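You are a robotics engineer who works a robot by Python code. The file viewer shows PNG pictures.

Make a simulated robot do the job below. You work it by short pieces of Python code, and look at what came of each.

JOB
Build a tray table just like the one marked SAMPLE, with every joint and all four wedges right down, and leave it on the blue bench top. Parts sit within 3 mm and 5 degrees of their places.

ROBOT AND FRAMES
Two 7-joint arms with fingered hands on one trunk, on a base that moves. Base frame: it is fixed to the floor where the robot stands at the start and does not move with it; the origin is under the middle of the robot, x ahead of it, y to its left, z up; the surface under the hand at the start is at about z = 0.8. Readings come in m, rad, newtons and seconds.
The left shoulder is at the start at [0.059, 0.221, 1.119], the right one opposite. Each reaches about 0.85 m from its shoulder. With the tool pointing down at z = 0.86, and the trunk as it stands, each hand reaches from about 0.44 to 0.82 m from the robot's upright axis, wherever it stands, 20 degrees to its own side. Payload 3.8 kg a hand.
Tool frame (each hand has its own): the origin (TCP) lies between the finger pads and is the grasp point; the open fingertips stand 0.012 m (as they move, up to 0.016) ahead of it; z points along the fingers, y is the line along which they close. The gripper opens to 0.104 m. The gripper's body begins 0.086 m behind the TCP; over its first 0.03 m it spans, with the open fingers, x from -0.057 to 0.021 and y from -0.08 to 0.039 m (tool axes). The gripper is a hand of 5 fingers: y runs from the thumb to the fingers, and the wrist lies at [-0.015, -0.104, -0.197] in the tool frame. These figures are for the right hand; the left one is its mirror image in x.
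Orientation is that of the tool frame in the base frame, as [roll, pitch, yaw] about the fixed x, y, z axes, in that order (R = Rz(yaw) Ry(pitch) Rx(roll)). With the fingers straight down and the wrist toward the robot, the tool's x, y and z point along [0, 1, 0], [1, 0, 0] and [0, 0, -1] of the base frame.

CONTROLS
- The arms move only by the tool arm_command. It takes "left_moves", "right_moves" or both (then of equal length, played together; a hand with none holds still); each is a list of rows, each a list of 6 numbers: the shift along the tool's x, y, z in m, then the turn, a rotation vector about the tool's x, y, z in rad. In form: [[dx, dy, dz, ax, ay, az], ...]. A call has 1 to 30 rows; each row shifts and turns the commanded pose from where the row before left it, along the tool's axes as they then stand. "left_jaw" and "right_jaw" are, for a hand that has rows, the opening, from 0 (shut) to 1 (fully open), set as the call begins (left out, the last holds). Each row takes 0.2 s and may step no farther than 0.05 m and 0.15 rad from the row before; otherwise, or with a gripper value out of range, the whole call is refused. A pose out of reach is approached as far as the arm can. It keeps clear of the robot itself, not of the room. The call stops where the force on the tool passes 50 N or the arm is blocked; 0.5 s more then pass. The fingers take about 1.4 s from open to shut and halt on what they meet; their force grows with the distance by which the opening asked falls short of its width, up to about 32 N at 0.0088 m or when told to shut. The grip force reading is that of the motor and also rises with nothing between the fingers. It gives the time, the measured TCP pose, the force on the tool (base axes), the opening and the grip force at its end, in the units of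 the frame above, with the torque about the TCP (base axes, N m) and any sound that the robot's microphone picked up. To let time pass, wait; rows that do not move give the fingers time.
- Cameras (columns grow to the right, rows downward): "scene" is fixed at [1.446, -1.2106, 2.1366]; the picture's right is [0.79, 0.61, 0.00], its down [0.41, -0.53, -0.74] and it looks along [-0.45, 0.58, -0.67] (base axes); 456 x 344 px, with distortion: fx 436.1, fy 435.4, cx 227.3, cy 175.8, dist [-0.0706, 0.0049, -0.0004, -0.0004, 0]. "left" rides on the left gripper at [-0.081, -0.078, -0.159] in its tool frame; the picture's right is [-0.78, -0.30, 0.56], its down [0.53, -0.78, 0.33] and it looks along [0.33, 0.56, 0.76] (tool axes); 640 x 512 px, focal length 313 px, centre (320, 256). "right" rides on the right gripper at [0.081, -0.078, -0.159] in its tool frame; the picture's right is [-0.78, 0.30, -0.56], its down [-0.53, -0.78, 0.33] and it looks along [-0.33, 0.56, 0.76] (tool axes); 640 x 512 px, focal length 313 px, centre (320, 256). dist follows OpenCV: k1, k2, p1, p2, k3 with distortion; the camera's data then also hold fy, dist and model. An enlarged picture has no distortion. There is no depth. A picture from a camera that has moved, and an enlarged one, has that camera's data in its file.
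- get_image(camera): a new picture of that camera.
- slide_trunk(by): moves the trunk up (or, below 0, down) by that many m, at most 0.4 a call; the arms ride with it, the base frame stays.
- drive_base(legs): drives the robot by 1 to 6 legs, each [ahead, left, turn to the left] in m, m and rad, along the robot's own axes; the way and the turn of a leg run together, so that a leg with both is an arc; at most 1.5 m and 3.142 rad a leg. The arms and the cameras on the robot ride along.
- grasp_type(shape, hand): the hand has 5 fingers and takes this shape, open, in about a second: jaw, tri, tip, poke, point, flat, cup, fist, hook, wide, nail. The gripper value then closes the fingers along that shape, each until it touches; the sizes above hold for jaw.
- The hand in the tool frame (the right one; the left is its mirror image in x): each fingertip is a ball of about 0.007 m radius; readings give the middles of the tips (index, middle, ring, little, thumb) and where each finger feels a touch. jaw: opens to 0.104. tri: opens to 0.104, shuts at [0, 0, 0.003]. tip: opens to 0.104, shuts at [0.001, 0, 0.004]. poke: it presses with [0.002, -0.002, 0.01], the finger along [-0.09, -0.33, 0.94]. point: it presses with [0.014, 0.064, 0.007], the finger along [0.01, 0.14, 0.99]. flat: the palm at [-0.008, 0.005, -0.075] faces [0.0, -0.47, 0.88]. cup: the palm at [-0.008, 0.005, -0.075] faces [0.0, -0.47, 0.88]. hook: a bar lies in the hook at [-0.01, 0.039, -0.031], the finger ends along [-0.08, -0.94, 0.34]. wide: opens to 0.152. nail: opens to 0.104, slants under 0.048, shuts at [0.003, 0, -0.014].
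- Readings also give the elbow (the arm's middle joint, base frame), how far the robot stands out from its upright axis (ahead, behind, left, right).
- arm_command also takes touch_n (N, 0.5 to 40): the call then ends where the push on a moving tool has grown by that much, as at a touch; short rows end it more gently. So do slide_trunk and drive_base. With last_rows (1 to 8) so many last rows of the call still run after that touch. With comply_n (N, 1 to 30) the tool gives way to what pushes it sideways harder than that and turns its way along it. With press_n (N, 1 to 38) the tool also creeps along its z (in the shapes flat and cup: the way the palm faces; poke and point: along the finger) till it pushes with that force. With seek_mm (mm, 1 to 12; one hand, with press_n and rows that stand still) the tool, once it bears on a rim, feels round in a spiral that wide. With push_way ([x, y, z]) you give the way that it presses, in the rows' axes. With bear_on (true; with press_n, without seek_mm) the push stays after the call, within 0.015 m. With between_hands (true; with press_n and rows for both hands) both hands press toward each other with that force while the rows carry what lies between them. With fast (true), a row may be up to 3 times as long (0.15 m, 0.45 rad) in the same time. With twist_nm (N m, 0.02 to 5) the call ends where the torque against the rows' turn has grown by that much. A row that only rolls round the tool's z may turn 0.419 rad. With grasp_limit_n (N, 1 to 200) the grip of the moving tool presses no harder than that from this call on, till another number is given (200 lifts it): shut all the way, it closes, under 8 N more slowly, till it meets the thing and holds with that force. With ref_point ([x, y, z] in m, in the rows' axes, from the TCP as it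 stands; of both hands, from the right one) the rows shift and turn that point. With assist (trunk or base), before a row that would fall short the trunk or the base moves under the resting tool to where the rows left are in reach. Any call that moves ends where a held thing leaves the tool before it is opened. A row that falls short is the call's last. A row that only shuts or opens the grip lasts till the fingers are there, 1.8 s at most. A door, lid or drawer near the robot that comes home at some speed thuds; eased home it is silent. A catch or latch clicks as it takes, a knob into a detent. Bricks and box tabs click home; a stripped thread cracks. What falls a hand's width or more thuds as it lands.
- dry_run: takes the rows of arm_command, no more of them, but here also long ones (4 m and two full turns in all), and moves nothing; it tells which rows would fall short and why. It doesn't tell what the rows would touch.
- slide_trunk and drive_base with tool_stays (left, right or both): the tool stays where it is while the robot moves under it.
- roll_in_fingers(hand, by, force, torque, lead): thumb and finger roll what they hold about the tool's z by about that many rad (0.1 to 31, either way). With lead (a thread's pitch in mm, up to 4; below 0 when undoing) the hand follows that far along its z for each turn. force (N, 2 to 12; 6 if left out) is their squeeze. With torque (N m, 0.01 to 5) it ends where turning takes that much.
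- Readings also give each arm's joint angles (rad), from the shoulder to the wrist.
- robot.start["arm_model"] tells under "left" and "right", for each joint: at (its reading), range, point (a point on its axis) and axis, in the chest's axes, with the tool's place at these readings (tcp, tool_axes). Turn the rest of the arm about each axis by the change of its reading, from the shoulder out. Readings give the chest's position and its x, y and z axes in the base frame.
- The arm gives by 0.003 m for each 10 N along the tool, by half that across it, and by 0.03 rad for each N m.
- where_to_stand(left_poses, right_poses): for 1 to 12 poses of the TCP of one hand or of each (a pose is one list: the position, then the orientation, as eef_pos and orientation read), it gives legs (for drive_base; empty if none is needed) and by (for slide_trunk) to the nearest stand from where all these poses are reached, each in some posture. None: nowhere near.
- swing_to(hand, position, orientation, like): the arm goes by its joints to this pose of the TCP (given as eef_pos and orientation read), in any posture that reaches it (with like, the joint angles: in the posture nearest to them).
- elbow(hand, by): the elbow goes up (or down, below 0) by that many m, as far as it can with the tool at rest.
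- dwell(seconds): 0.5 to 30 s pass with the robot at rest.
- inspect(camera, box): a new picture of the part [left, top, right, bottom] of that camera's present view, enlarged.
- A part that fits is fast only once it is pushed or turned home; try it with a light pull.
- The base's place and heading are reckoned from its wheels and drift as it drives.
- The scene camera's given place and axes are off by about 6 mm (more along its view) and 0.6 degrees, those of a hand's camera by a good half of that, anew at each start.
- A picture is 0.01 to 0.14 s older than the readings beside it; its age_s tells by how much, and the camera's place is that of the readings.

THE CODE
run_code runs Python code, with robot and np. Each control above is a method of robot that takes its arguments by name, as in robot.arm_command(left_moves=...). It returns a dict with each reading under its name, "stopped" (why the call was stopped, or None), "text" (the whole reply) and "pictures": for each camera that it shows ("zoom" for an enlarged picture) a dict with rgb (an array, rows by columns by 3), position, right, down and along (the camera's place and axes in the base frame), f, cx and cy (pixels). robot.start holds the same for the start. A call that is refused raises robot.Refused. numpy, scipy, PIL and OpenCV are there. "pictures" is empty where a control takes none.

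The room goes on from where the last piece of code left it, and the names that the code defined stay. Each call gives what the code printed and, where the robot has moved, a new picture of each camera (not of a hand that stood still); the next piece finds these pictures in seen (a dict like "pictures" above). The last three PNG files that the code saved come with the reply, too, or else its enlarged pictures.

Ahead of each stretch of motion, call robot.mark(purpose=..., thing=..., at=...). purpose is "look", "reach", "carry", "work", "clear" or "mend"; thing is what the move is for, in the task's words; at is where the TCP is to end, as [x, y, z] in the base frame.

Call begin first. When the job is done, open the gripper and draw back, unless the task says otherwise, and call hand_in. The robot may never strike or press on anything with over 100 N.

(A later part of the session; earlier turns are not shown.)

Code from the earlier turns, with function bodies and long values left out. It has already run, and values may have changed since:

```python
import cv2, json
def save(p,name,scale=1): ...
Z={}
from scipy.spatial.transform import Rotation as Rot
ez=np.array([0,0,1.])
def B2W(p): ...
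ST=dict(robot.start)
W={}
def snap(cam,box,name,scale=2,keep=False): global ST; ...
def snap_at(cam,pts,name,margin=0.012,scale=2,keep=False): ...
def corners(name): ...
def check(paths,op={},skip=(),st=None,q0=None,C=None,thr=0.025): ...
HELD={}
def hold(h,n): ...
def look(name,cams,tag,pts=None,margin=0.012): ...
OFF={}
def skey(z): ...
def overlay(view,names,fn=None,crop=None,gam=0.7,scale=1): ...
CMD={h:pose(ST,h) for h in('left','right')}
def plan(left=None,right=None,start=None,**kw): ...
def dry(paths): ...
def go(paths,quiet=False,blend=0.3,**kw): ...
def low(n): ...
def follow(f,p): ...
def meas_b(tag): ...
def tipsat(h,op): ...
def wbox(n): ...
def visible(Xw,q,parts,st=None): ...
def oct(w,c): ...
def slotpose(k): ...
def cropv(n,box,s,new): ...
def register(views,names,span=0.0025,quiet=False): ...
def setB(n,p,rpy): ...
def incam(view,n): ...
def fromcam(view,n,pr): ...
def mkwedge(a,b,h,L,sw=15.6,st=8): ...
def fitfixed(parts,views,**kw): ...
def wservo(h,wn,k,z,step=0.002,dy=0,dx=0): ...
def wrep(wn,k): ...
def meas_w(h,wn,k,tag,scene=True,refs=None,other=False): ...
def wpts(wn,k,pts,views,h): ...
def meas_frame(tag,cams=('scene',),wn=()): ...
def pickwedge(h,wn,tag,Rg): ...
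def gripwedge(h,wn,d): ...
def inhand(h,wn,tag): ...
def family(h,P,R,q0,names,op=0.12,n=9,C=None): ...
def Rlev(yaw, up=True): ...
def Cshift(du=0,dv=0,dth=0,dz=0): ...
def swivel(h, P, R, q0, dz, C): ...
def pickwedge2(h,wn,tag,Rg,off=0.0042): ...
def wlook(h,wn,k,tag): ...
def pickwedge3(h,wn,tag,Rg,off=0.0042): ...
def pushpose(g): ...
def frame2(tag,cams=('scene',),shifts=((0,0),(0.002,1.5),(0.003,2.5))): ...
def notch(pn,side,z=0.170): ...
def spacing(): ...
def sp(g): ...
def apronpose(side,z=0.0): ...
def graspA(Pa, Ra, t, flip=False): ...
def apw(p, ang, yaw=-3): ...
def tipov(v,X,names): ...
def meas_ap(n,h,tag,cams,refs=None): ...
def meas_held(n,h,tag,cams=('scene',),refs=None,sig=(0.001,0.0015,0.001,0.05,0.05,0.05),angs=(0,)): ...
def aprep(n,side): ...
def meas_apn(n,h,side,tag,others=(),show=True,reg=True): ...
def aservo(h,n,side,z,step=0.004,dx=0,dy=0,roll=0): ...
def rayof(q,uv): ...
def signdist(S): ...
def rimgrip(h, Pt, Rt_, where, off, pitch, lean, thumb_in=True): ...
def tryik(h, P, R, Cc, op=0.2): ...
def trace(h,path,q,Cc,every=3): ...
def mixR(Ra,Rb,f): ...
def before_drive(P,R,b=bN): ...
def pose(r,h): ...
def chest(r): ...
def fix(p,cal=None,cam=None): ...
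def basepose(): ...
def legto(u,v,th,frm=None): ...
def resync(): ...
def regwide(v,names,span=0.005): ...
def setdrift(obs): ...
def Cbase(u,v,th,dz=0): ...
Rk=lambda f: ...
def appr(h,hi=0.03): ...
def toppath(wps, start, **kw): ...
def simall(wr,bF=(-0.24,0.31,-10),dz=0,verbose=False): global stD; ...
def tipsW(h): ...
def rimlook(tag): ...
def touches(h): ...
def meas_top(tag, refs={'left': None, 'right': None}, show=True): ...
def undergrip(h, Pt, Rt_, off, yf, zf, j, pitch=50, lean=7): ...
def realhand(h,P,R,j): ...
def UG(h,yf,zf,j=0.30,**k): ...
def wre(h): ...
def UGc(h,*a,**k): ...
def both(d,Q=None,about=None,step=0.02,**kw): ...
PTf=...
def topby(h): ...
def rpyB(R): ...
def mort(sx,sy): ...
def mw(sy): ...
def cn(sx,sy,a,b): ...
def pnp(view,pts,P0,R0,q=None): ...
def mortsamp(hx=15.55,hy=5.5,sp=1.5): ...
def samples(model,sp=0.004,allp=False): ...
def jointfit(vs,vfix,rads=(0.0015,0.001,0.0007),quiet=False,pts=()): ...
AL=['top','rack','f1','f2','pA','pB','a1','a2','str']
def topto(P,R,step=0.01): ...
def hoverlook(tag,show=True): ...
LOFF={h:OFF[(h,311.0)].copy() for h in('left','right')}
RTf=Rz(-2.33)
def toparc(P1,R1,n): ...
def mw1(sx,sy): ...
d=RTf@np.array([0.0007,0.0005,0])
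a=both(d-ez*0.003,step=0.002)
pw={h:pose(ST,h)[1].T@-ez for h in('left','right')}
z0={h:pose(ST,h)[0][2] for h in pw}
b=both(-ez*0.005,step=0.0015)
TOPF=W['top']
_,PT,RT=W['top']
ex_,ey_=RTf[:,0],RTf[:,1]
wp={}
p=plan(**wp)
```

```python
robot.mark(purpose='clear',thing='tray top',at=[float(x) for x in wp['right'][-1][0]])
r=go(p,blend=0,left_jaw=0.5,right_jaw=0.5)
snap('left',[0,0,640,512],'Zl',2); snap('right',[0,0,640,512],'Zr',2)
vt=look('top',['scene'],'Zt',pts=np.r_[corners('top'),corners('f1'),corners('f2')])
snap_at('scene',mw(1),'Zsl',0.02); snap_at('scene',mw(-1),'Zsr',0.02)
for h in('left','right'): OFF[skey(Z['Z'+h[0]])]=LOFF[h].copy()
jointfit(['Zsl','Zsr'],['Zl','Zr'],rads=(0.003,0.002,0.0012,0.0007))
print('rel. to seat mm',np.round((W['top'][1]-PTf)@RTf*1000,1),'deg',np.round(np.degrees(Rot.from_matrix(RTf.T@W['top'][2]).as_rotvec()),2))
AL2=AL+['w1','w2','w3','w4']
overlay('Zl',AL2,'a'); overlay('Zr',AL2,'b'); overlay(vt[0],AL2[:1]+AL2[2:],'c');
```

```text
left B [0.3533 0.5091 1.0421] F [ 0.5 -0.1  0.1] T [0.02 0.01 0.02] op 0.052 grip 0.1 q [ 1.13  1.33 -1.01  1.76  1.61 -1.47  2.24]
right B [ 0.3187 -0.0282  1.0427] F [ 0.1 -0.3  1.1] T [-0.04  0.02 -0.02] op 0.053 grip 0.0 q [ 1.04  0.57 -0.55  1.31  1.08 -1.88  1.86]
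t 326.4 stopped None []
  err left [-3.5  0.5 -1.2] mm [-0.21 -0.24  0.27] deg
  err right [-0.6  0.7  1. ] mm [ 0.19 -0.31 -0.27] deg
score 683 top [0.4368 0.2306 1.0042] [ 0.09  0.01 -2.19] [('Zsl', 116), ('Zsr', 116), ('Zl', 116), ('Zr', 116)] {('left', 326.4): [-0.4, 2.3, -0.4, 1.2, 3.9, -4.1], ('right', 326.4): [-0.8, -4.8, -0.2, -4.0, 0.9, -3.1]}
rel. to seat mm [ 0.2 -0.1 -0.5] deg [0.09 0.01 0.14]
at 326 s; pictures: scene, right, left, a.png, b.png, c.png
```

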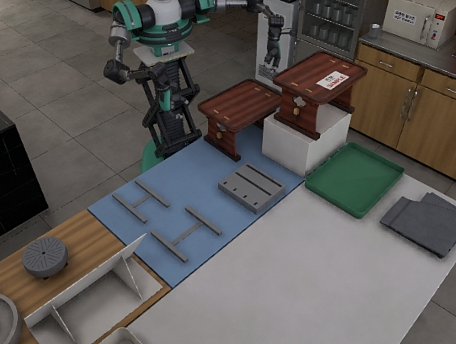

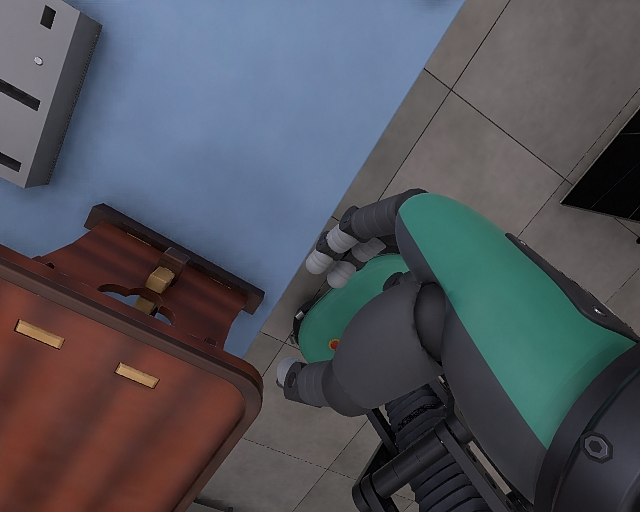

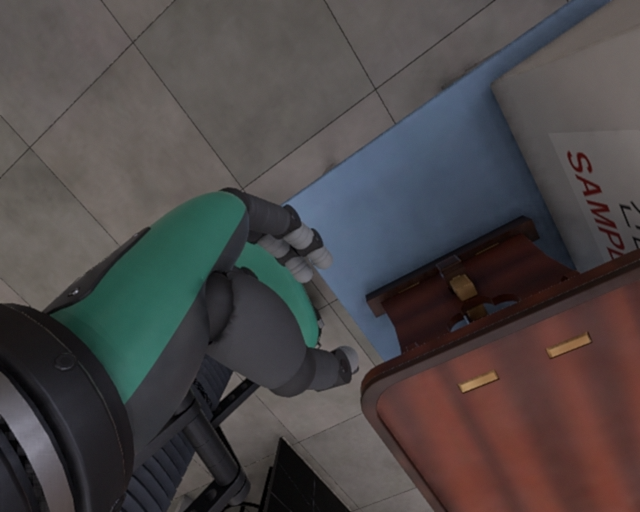

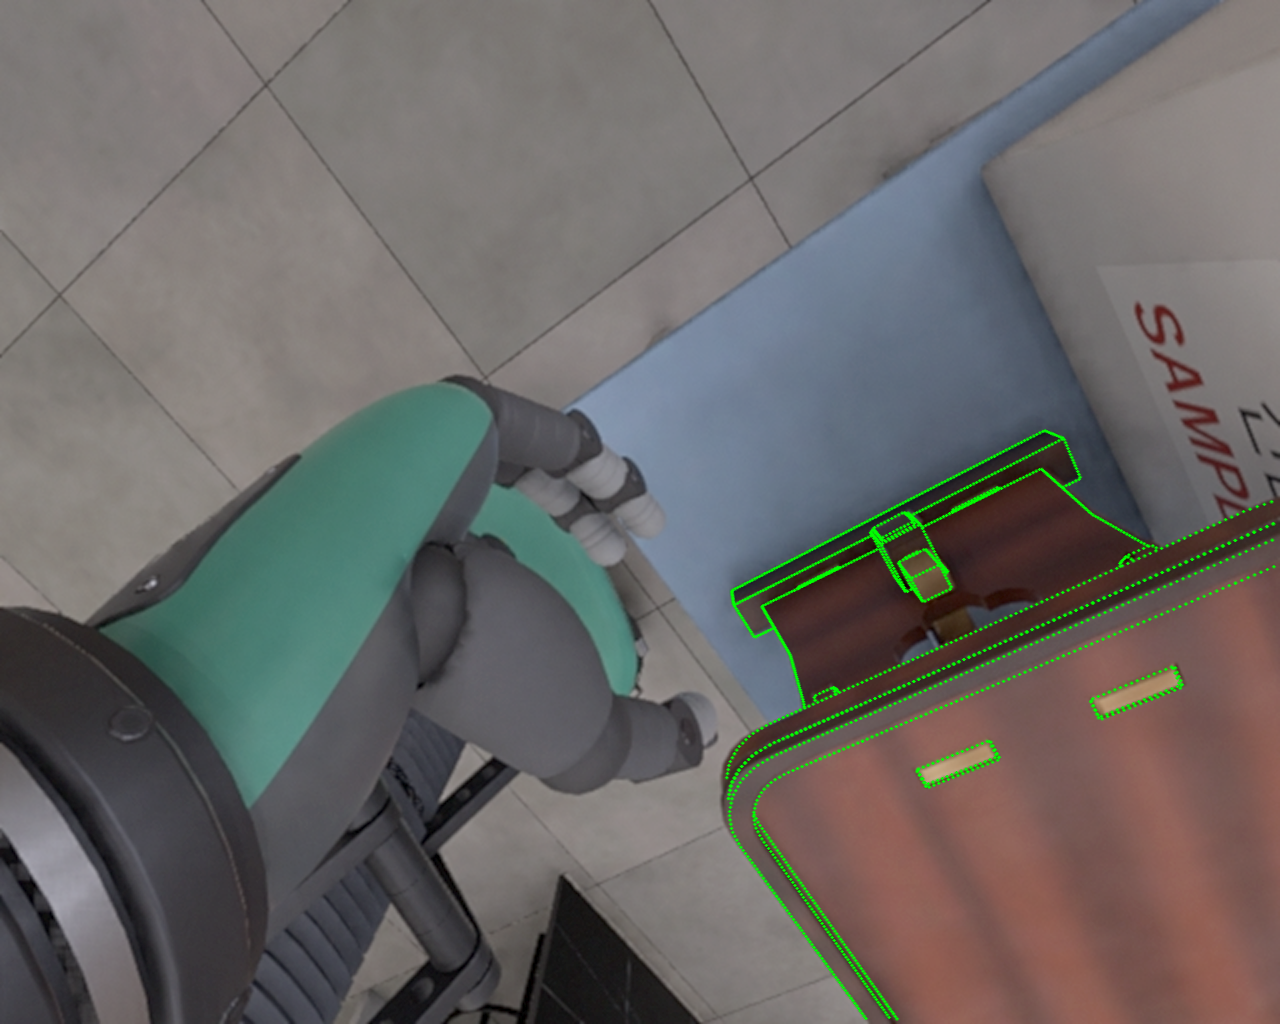

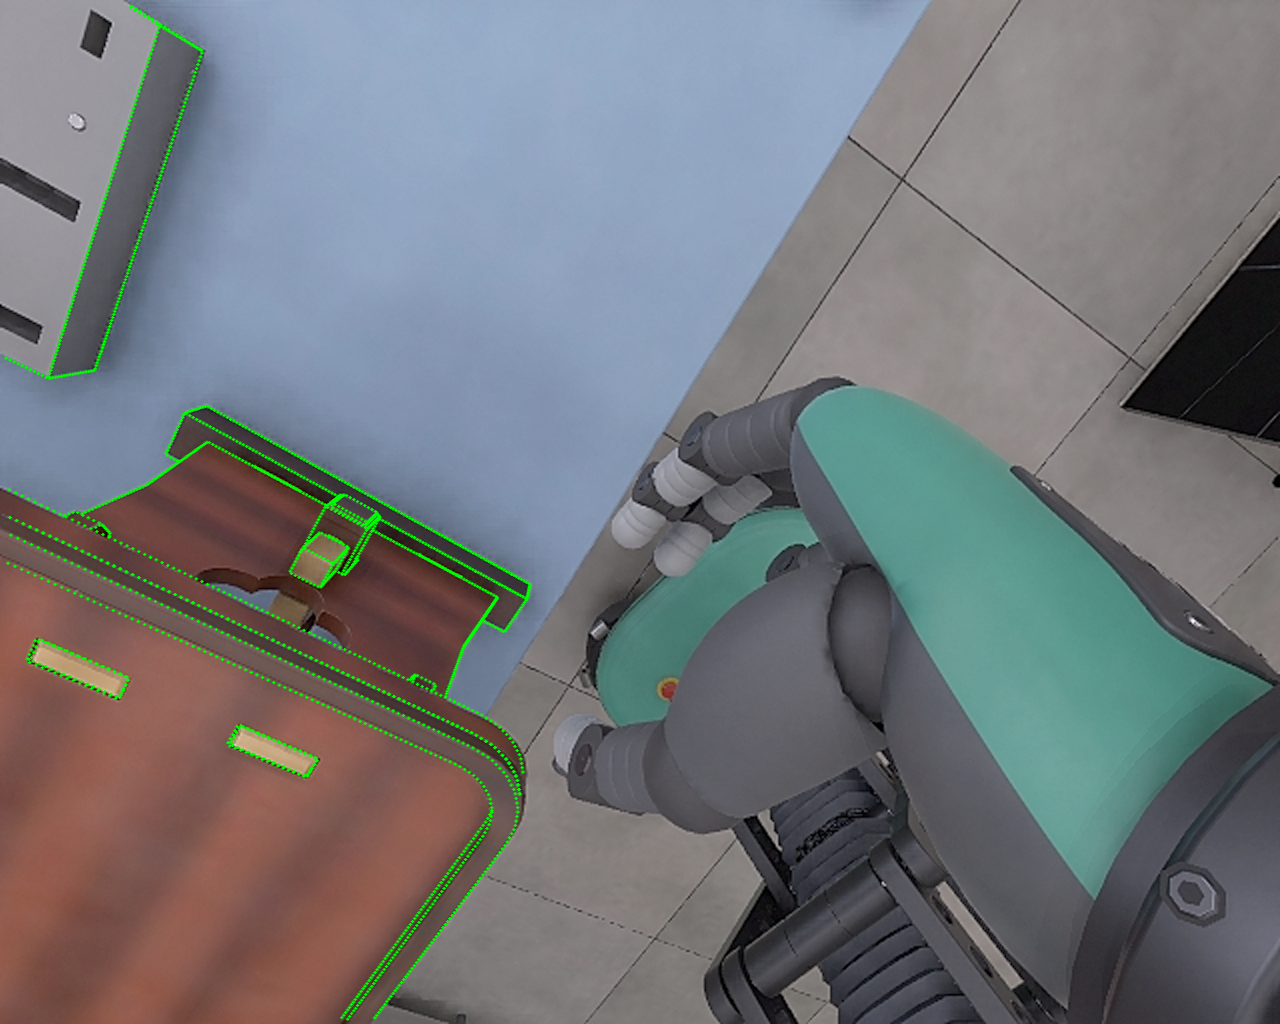

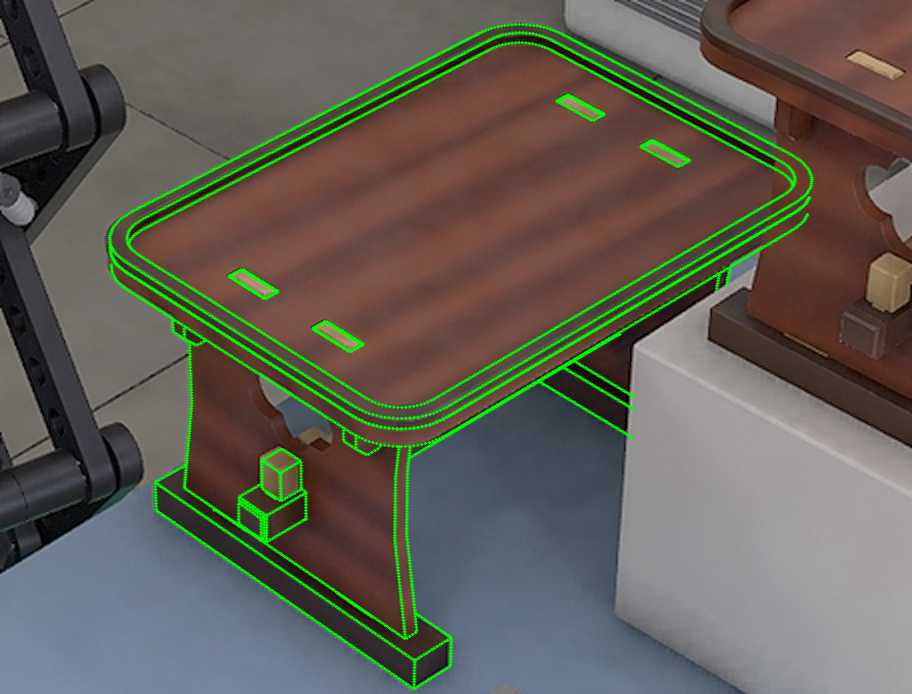

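```python
G=lambda z,g=0.65:(255*(z['rgb']/255.)**g).astype(np.uint8)
# own right end and the sample's right end, scene camera
z1=snap_at('scene',np.r_[corners('pB'),corners('f2')],'Zb',0.02)
z2=snap_at('scene',np.array([B2W([0.62,0.24,1.0]),B2W([0.85,0.24,1.0]),B2W([0.62,0.24,1.21]),B2W([0.85,0.24,1.21])]),'Zs',0.02)
save(np.concatenate([G(z1),G(z2)],1),'a.png')
zl=snap_at('left',np.r_[corners('w4'),corners('w2'),corners('w3'),corners('w1')][[i for i in range(4*len(corners('w1'))) if (np.r_[corners('w4'),corners('w2'),corners('w3'),corners('w1')][i]-PTf)@ey_>0]],'Zlw',0.02)
zr=snap_at('right',np.r_[corners('w4'),corners('w2'),corners('w3'),corners('w1')][[i for i in range(4*len(corners('w1'))) if (np.r_[corners('w4'),corners('w2'),corners('w3'),corners('w1')][i]-PTf)@ey_<0]],'Zrw',0.02)
save(np.concatenate([cv2.resize(overlay(n,AL2,gam=0.55),(960,768),interpolation=cv2.INTER_AREA) for n in('Zlw','Zrw')],1),'b.png')
s0=robot.start['pictures']['scene']['rgb']; s1=robot.get_image(camera='scene')['pictures']['scene']['rgb']
df=np.clip(np.abs(cv2.GaussianBlur(s0,(0,0),0.7).astype(int)-cv2.GaussianBlur(s1,(0,0),0.7))*4,0,255).astype(np.uint8)
save(np.concatenate([np.concatenate([s0,s1],1),np.concatenate([df,df*0],1)],0),'c.png',2)
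```

```text
at 326 s; pictures: a.png, b.png, c.png
```

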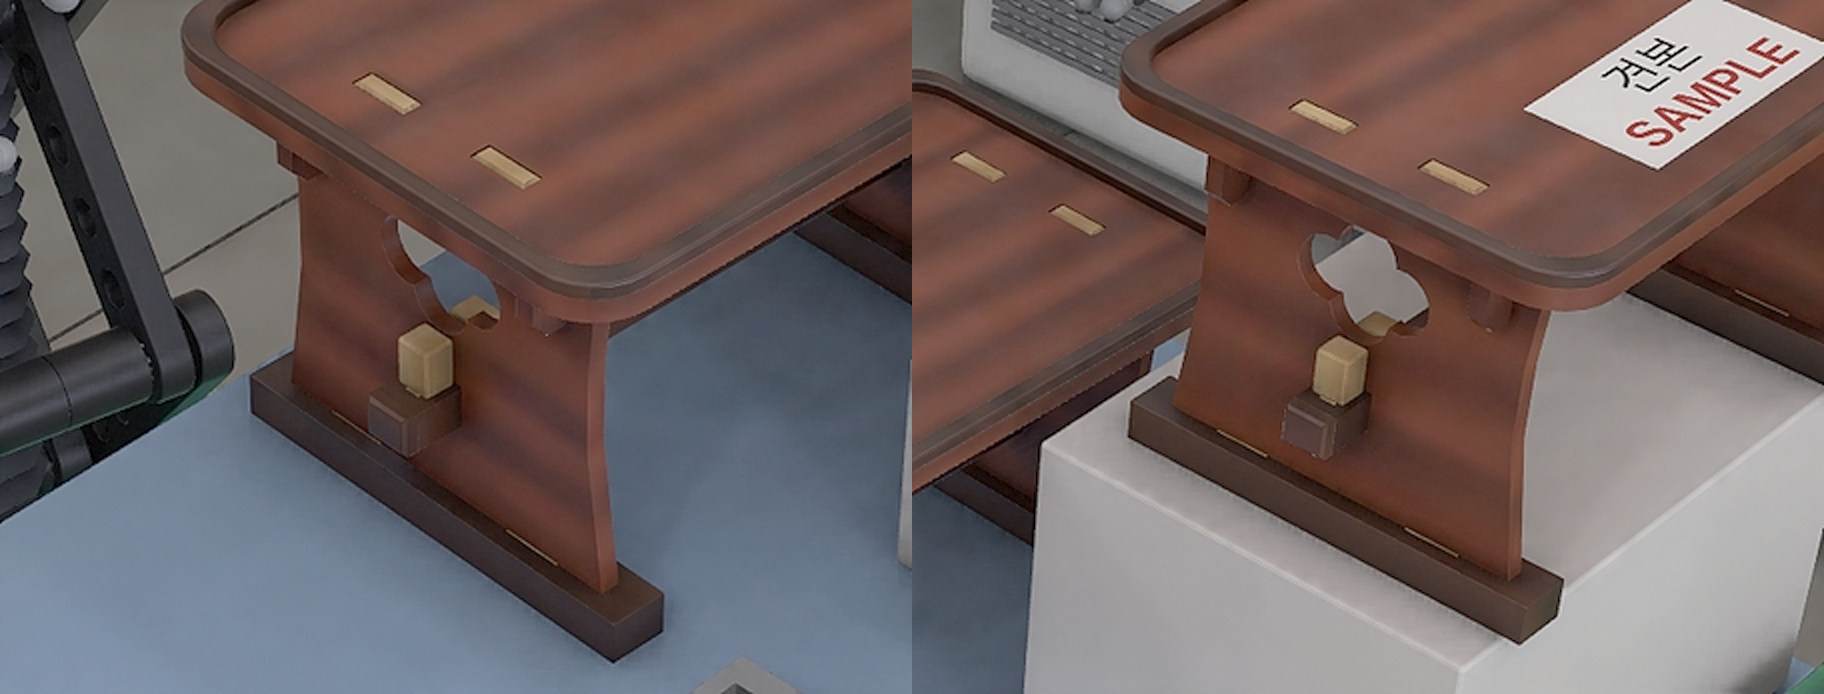

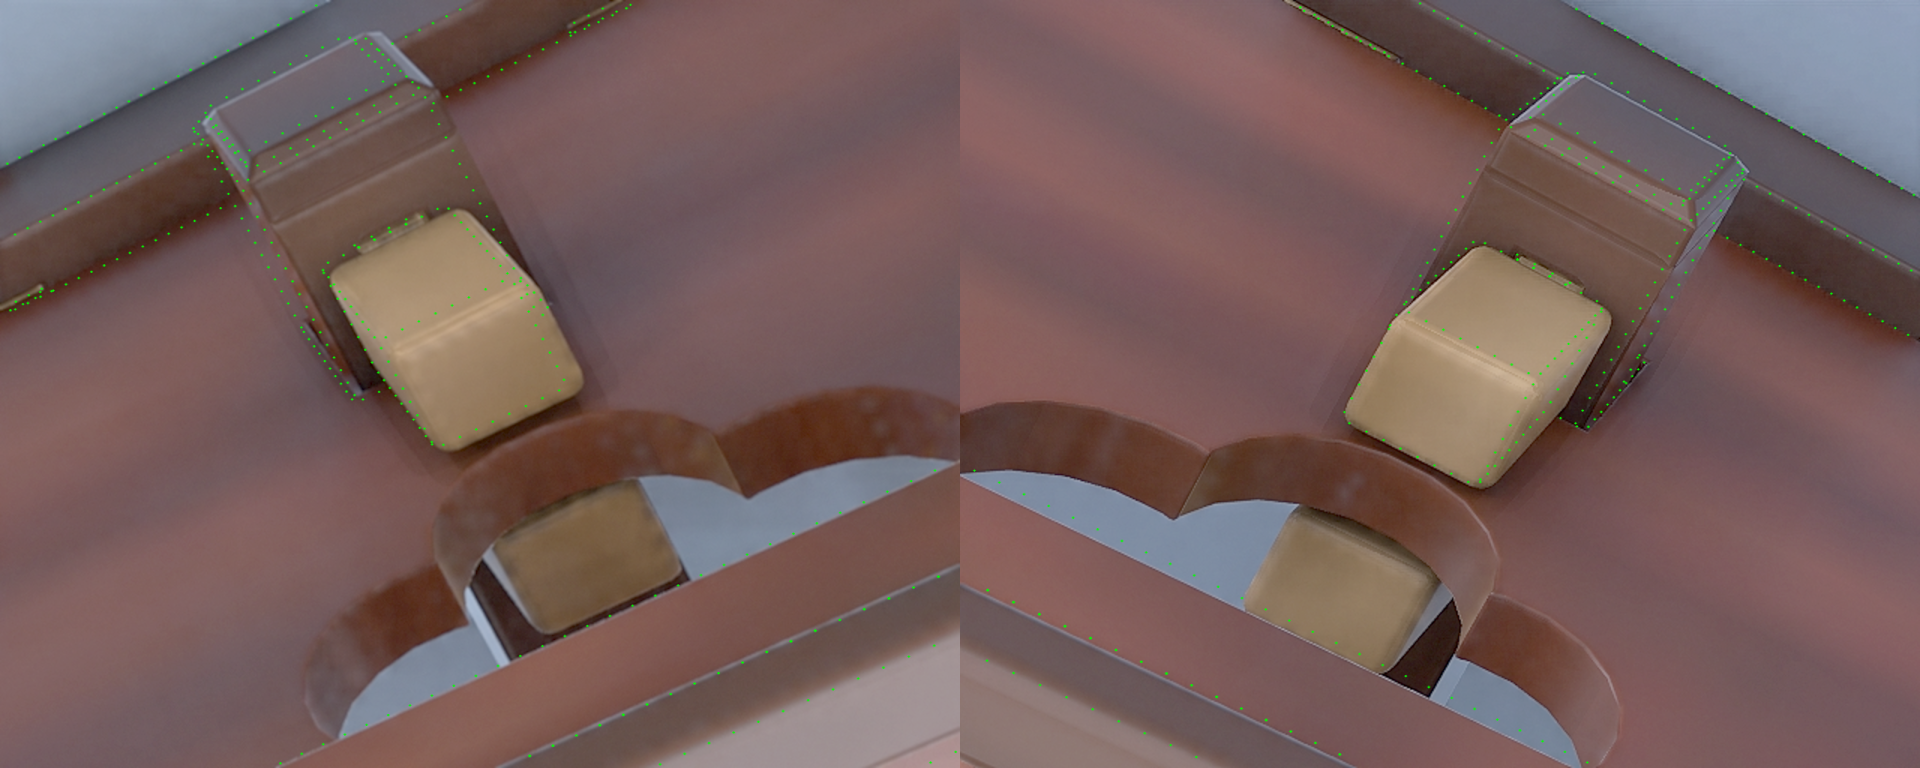

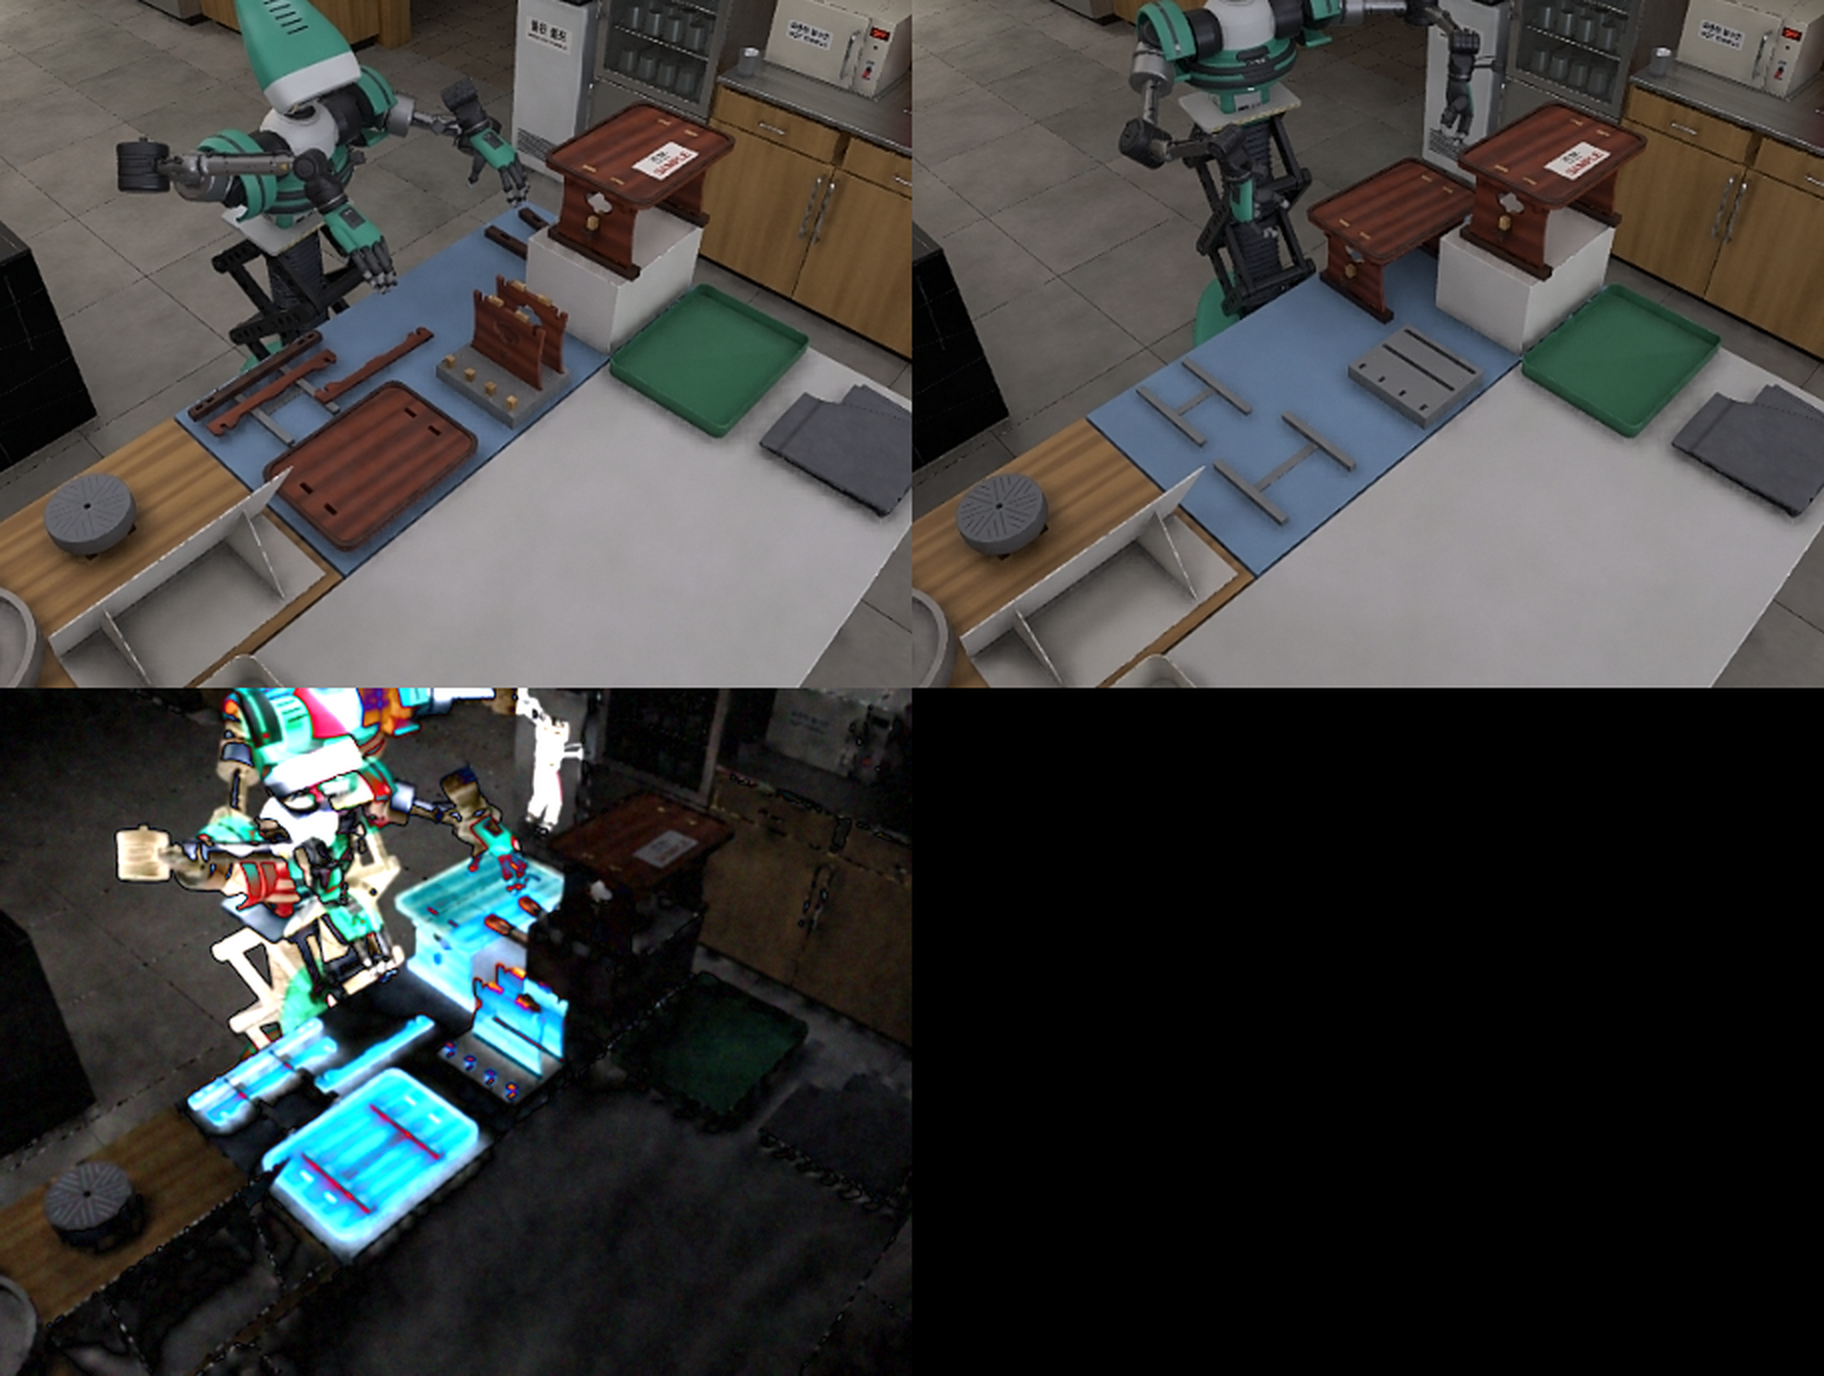

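Request:
hand_in()

```text
Handed in.
```

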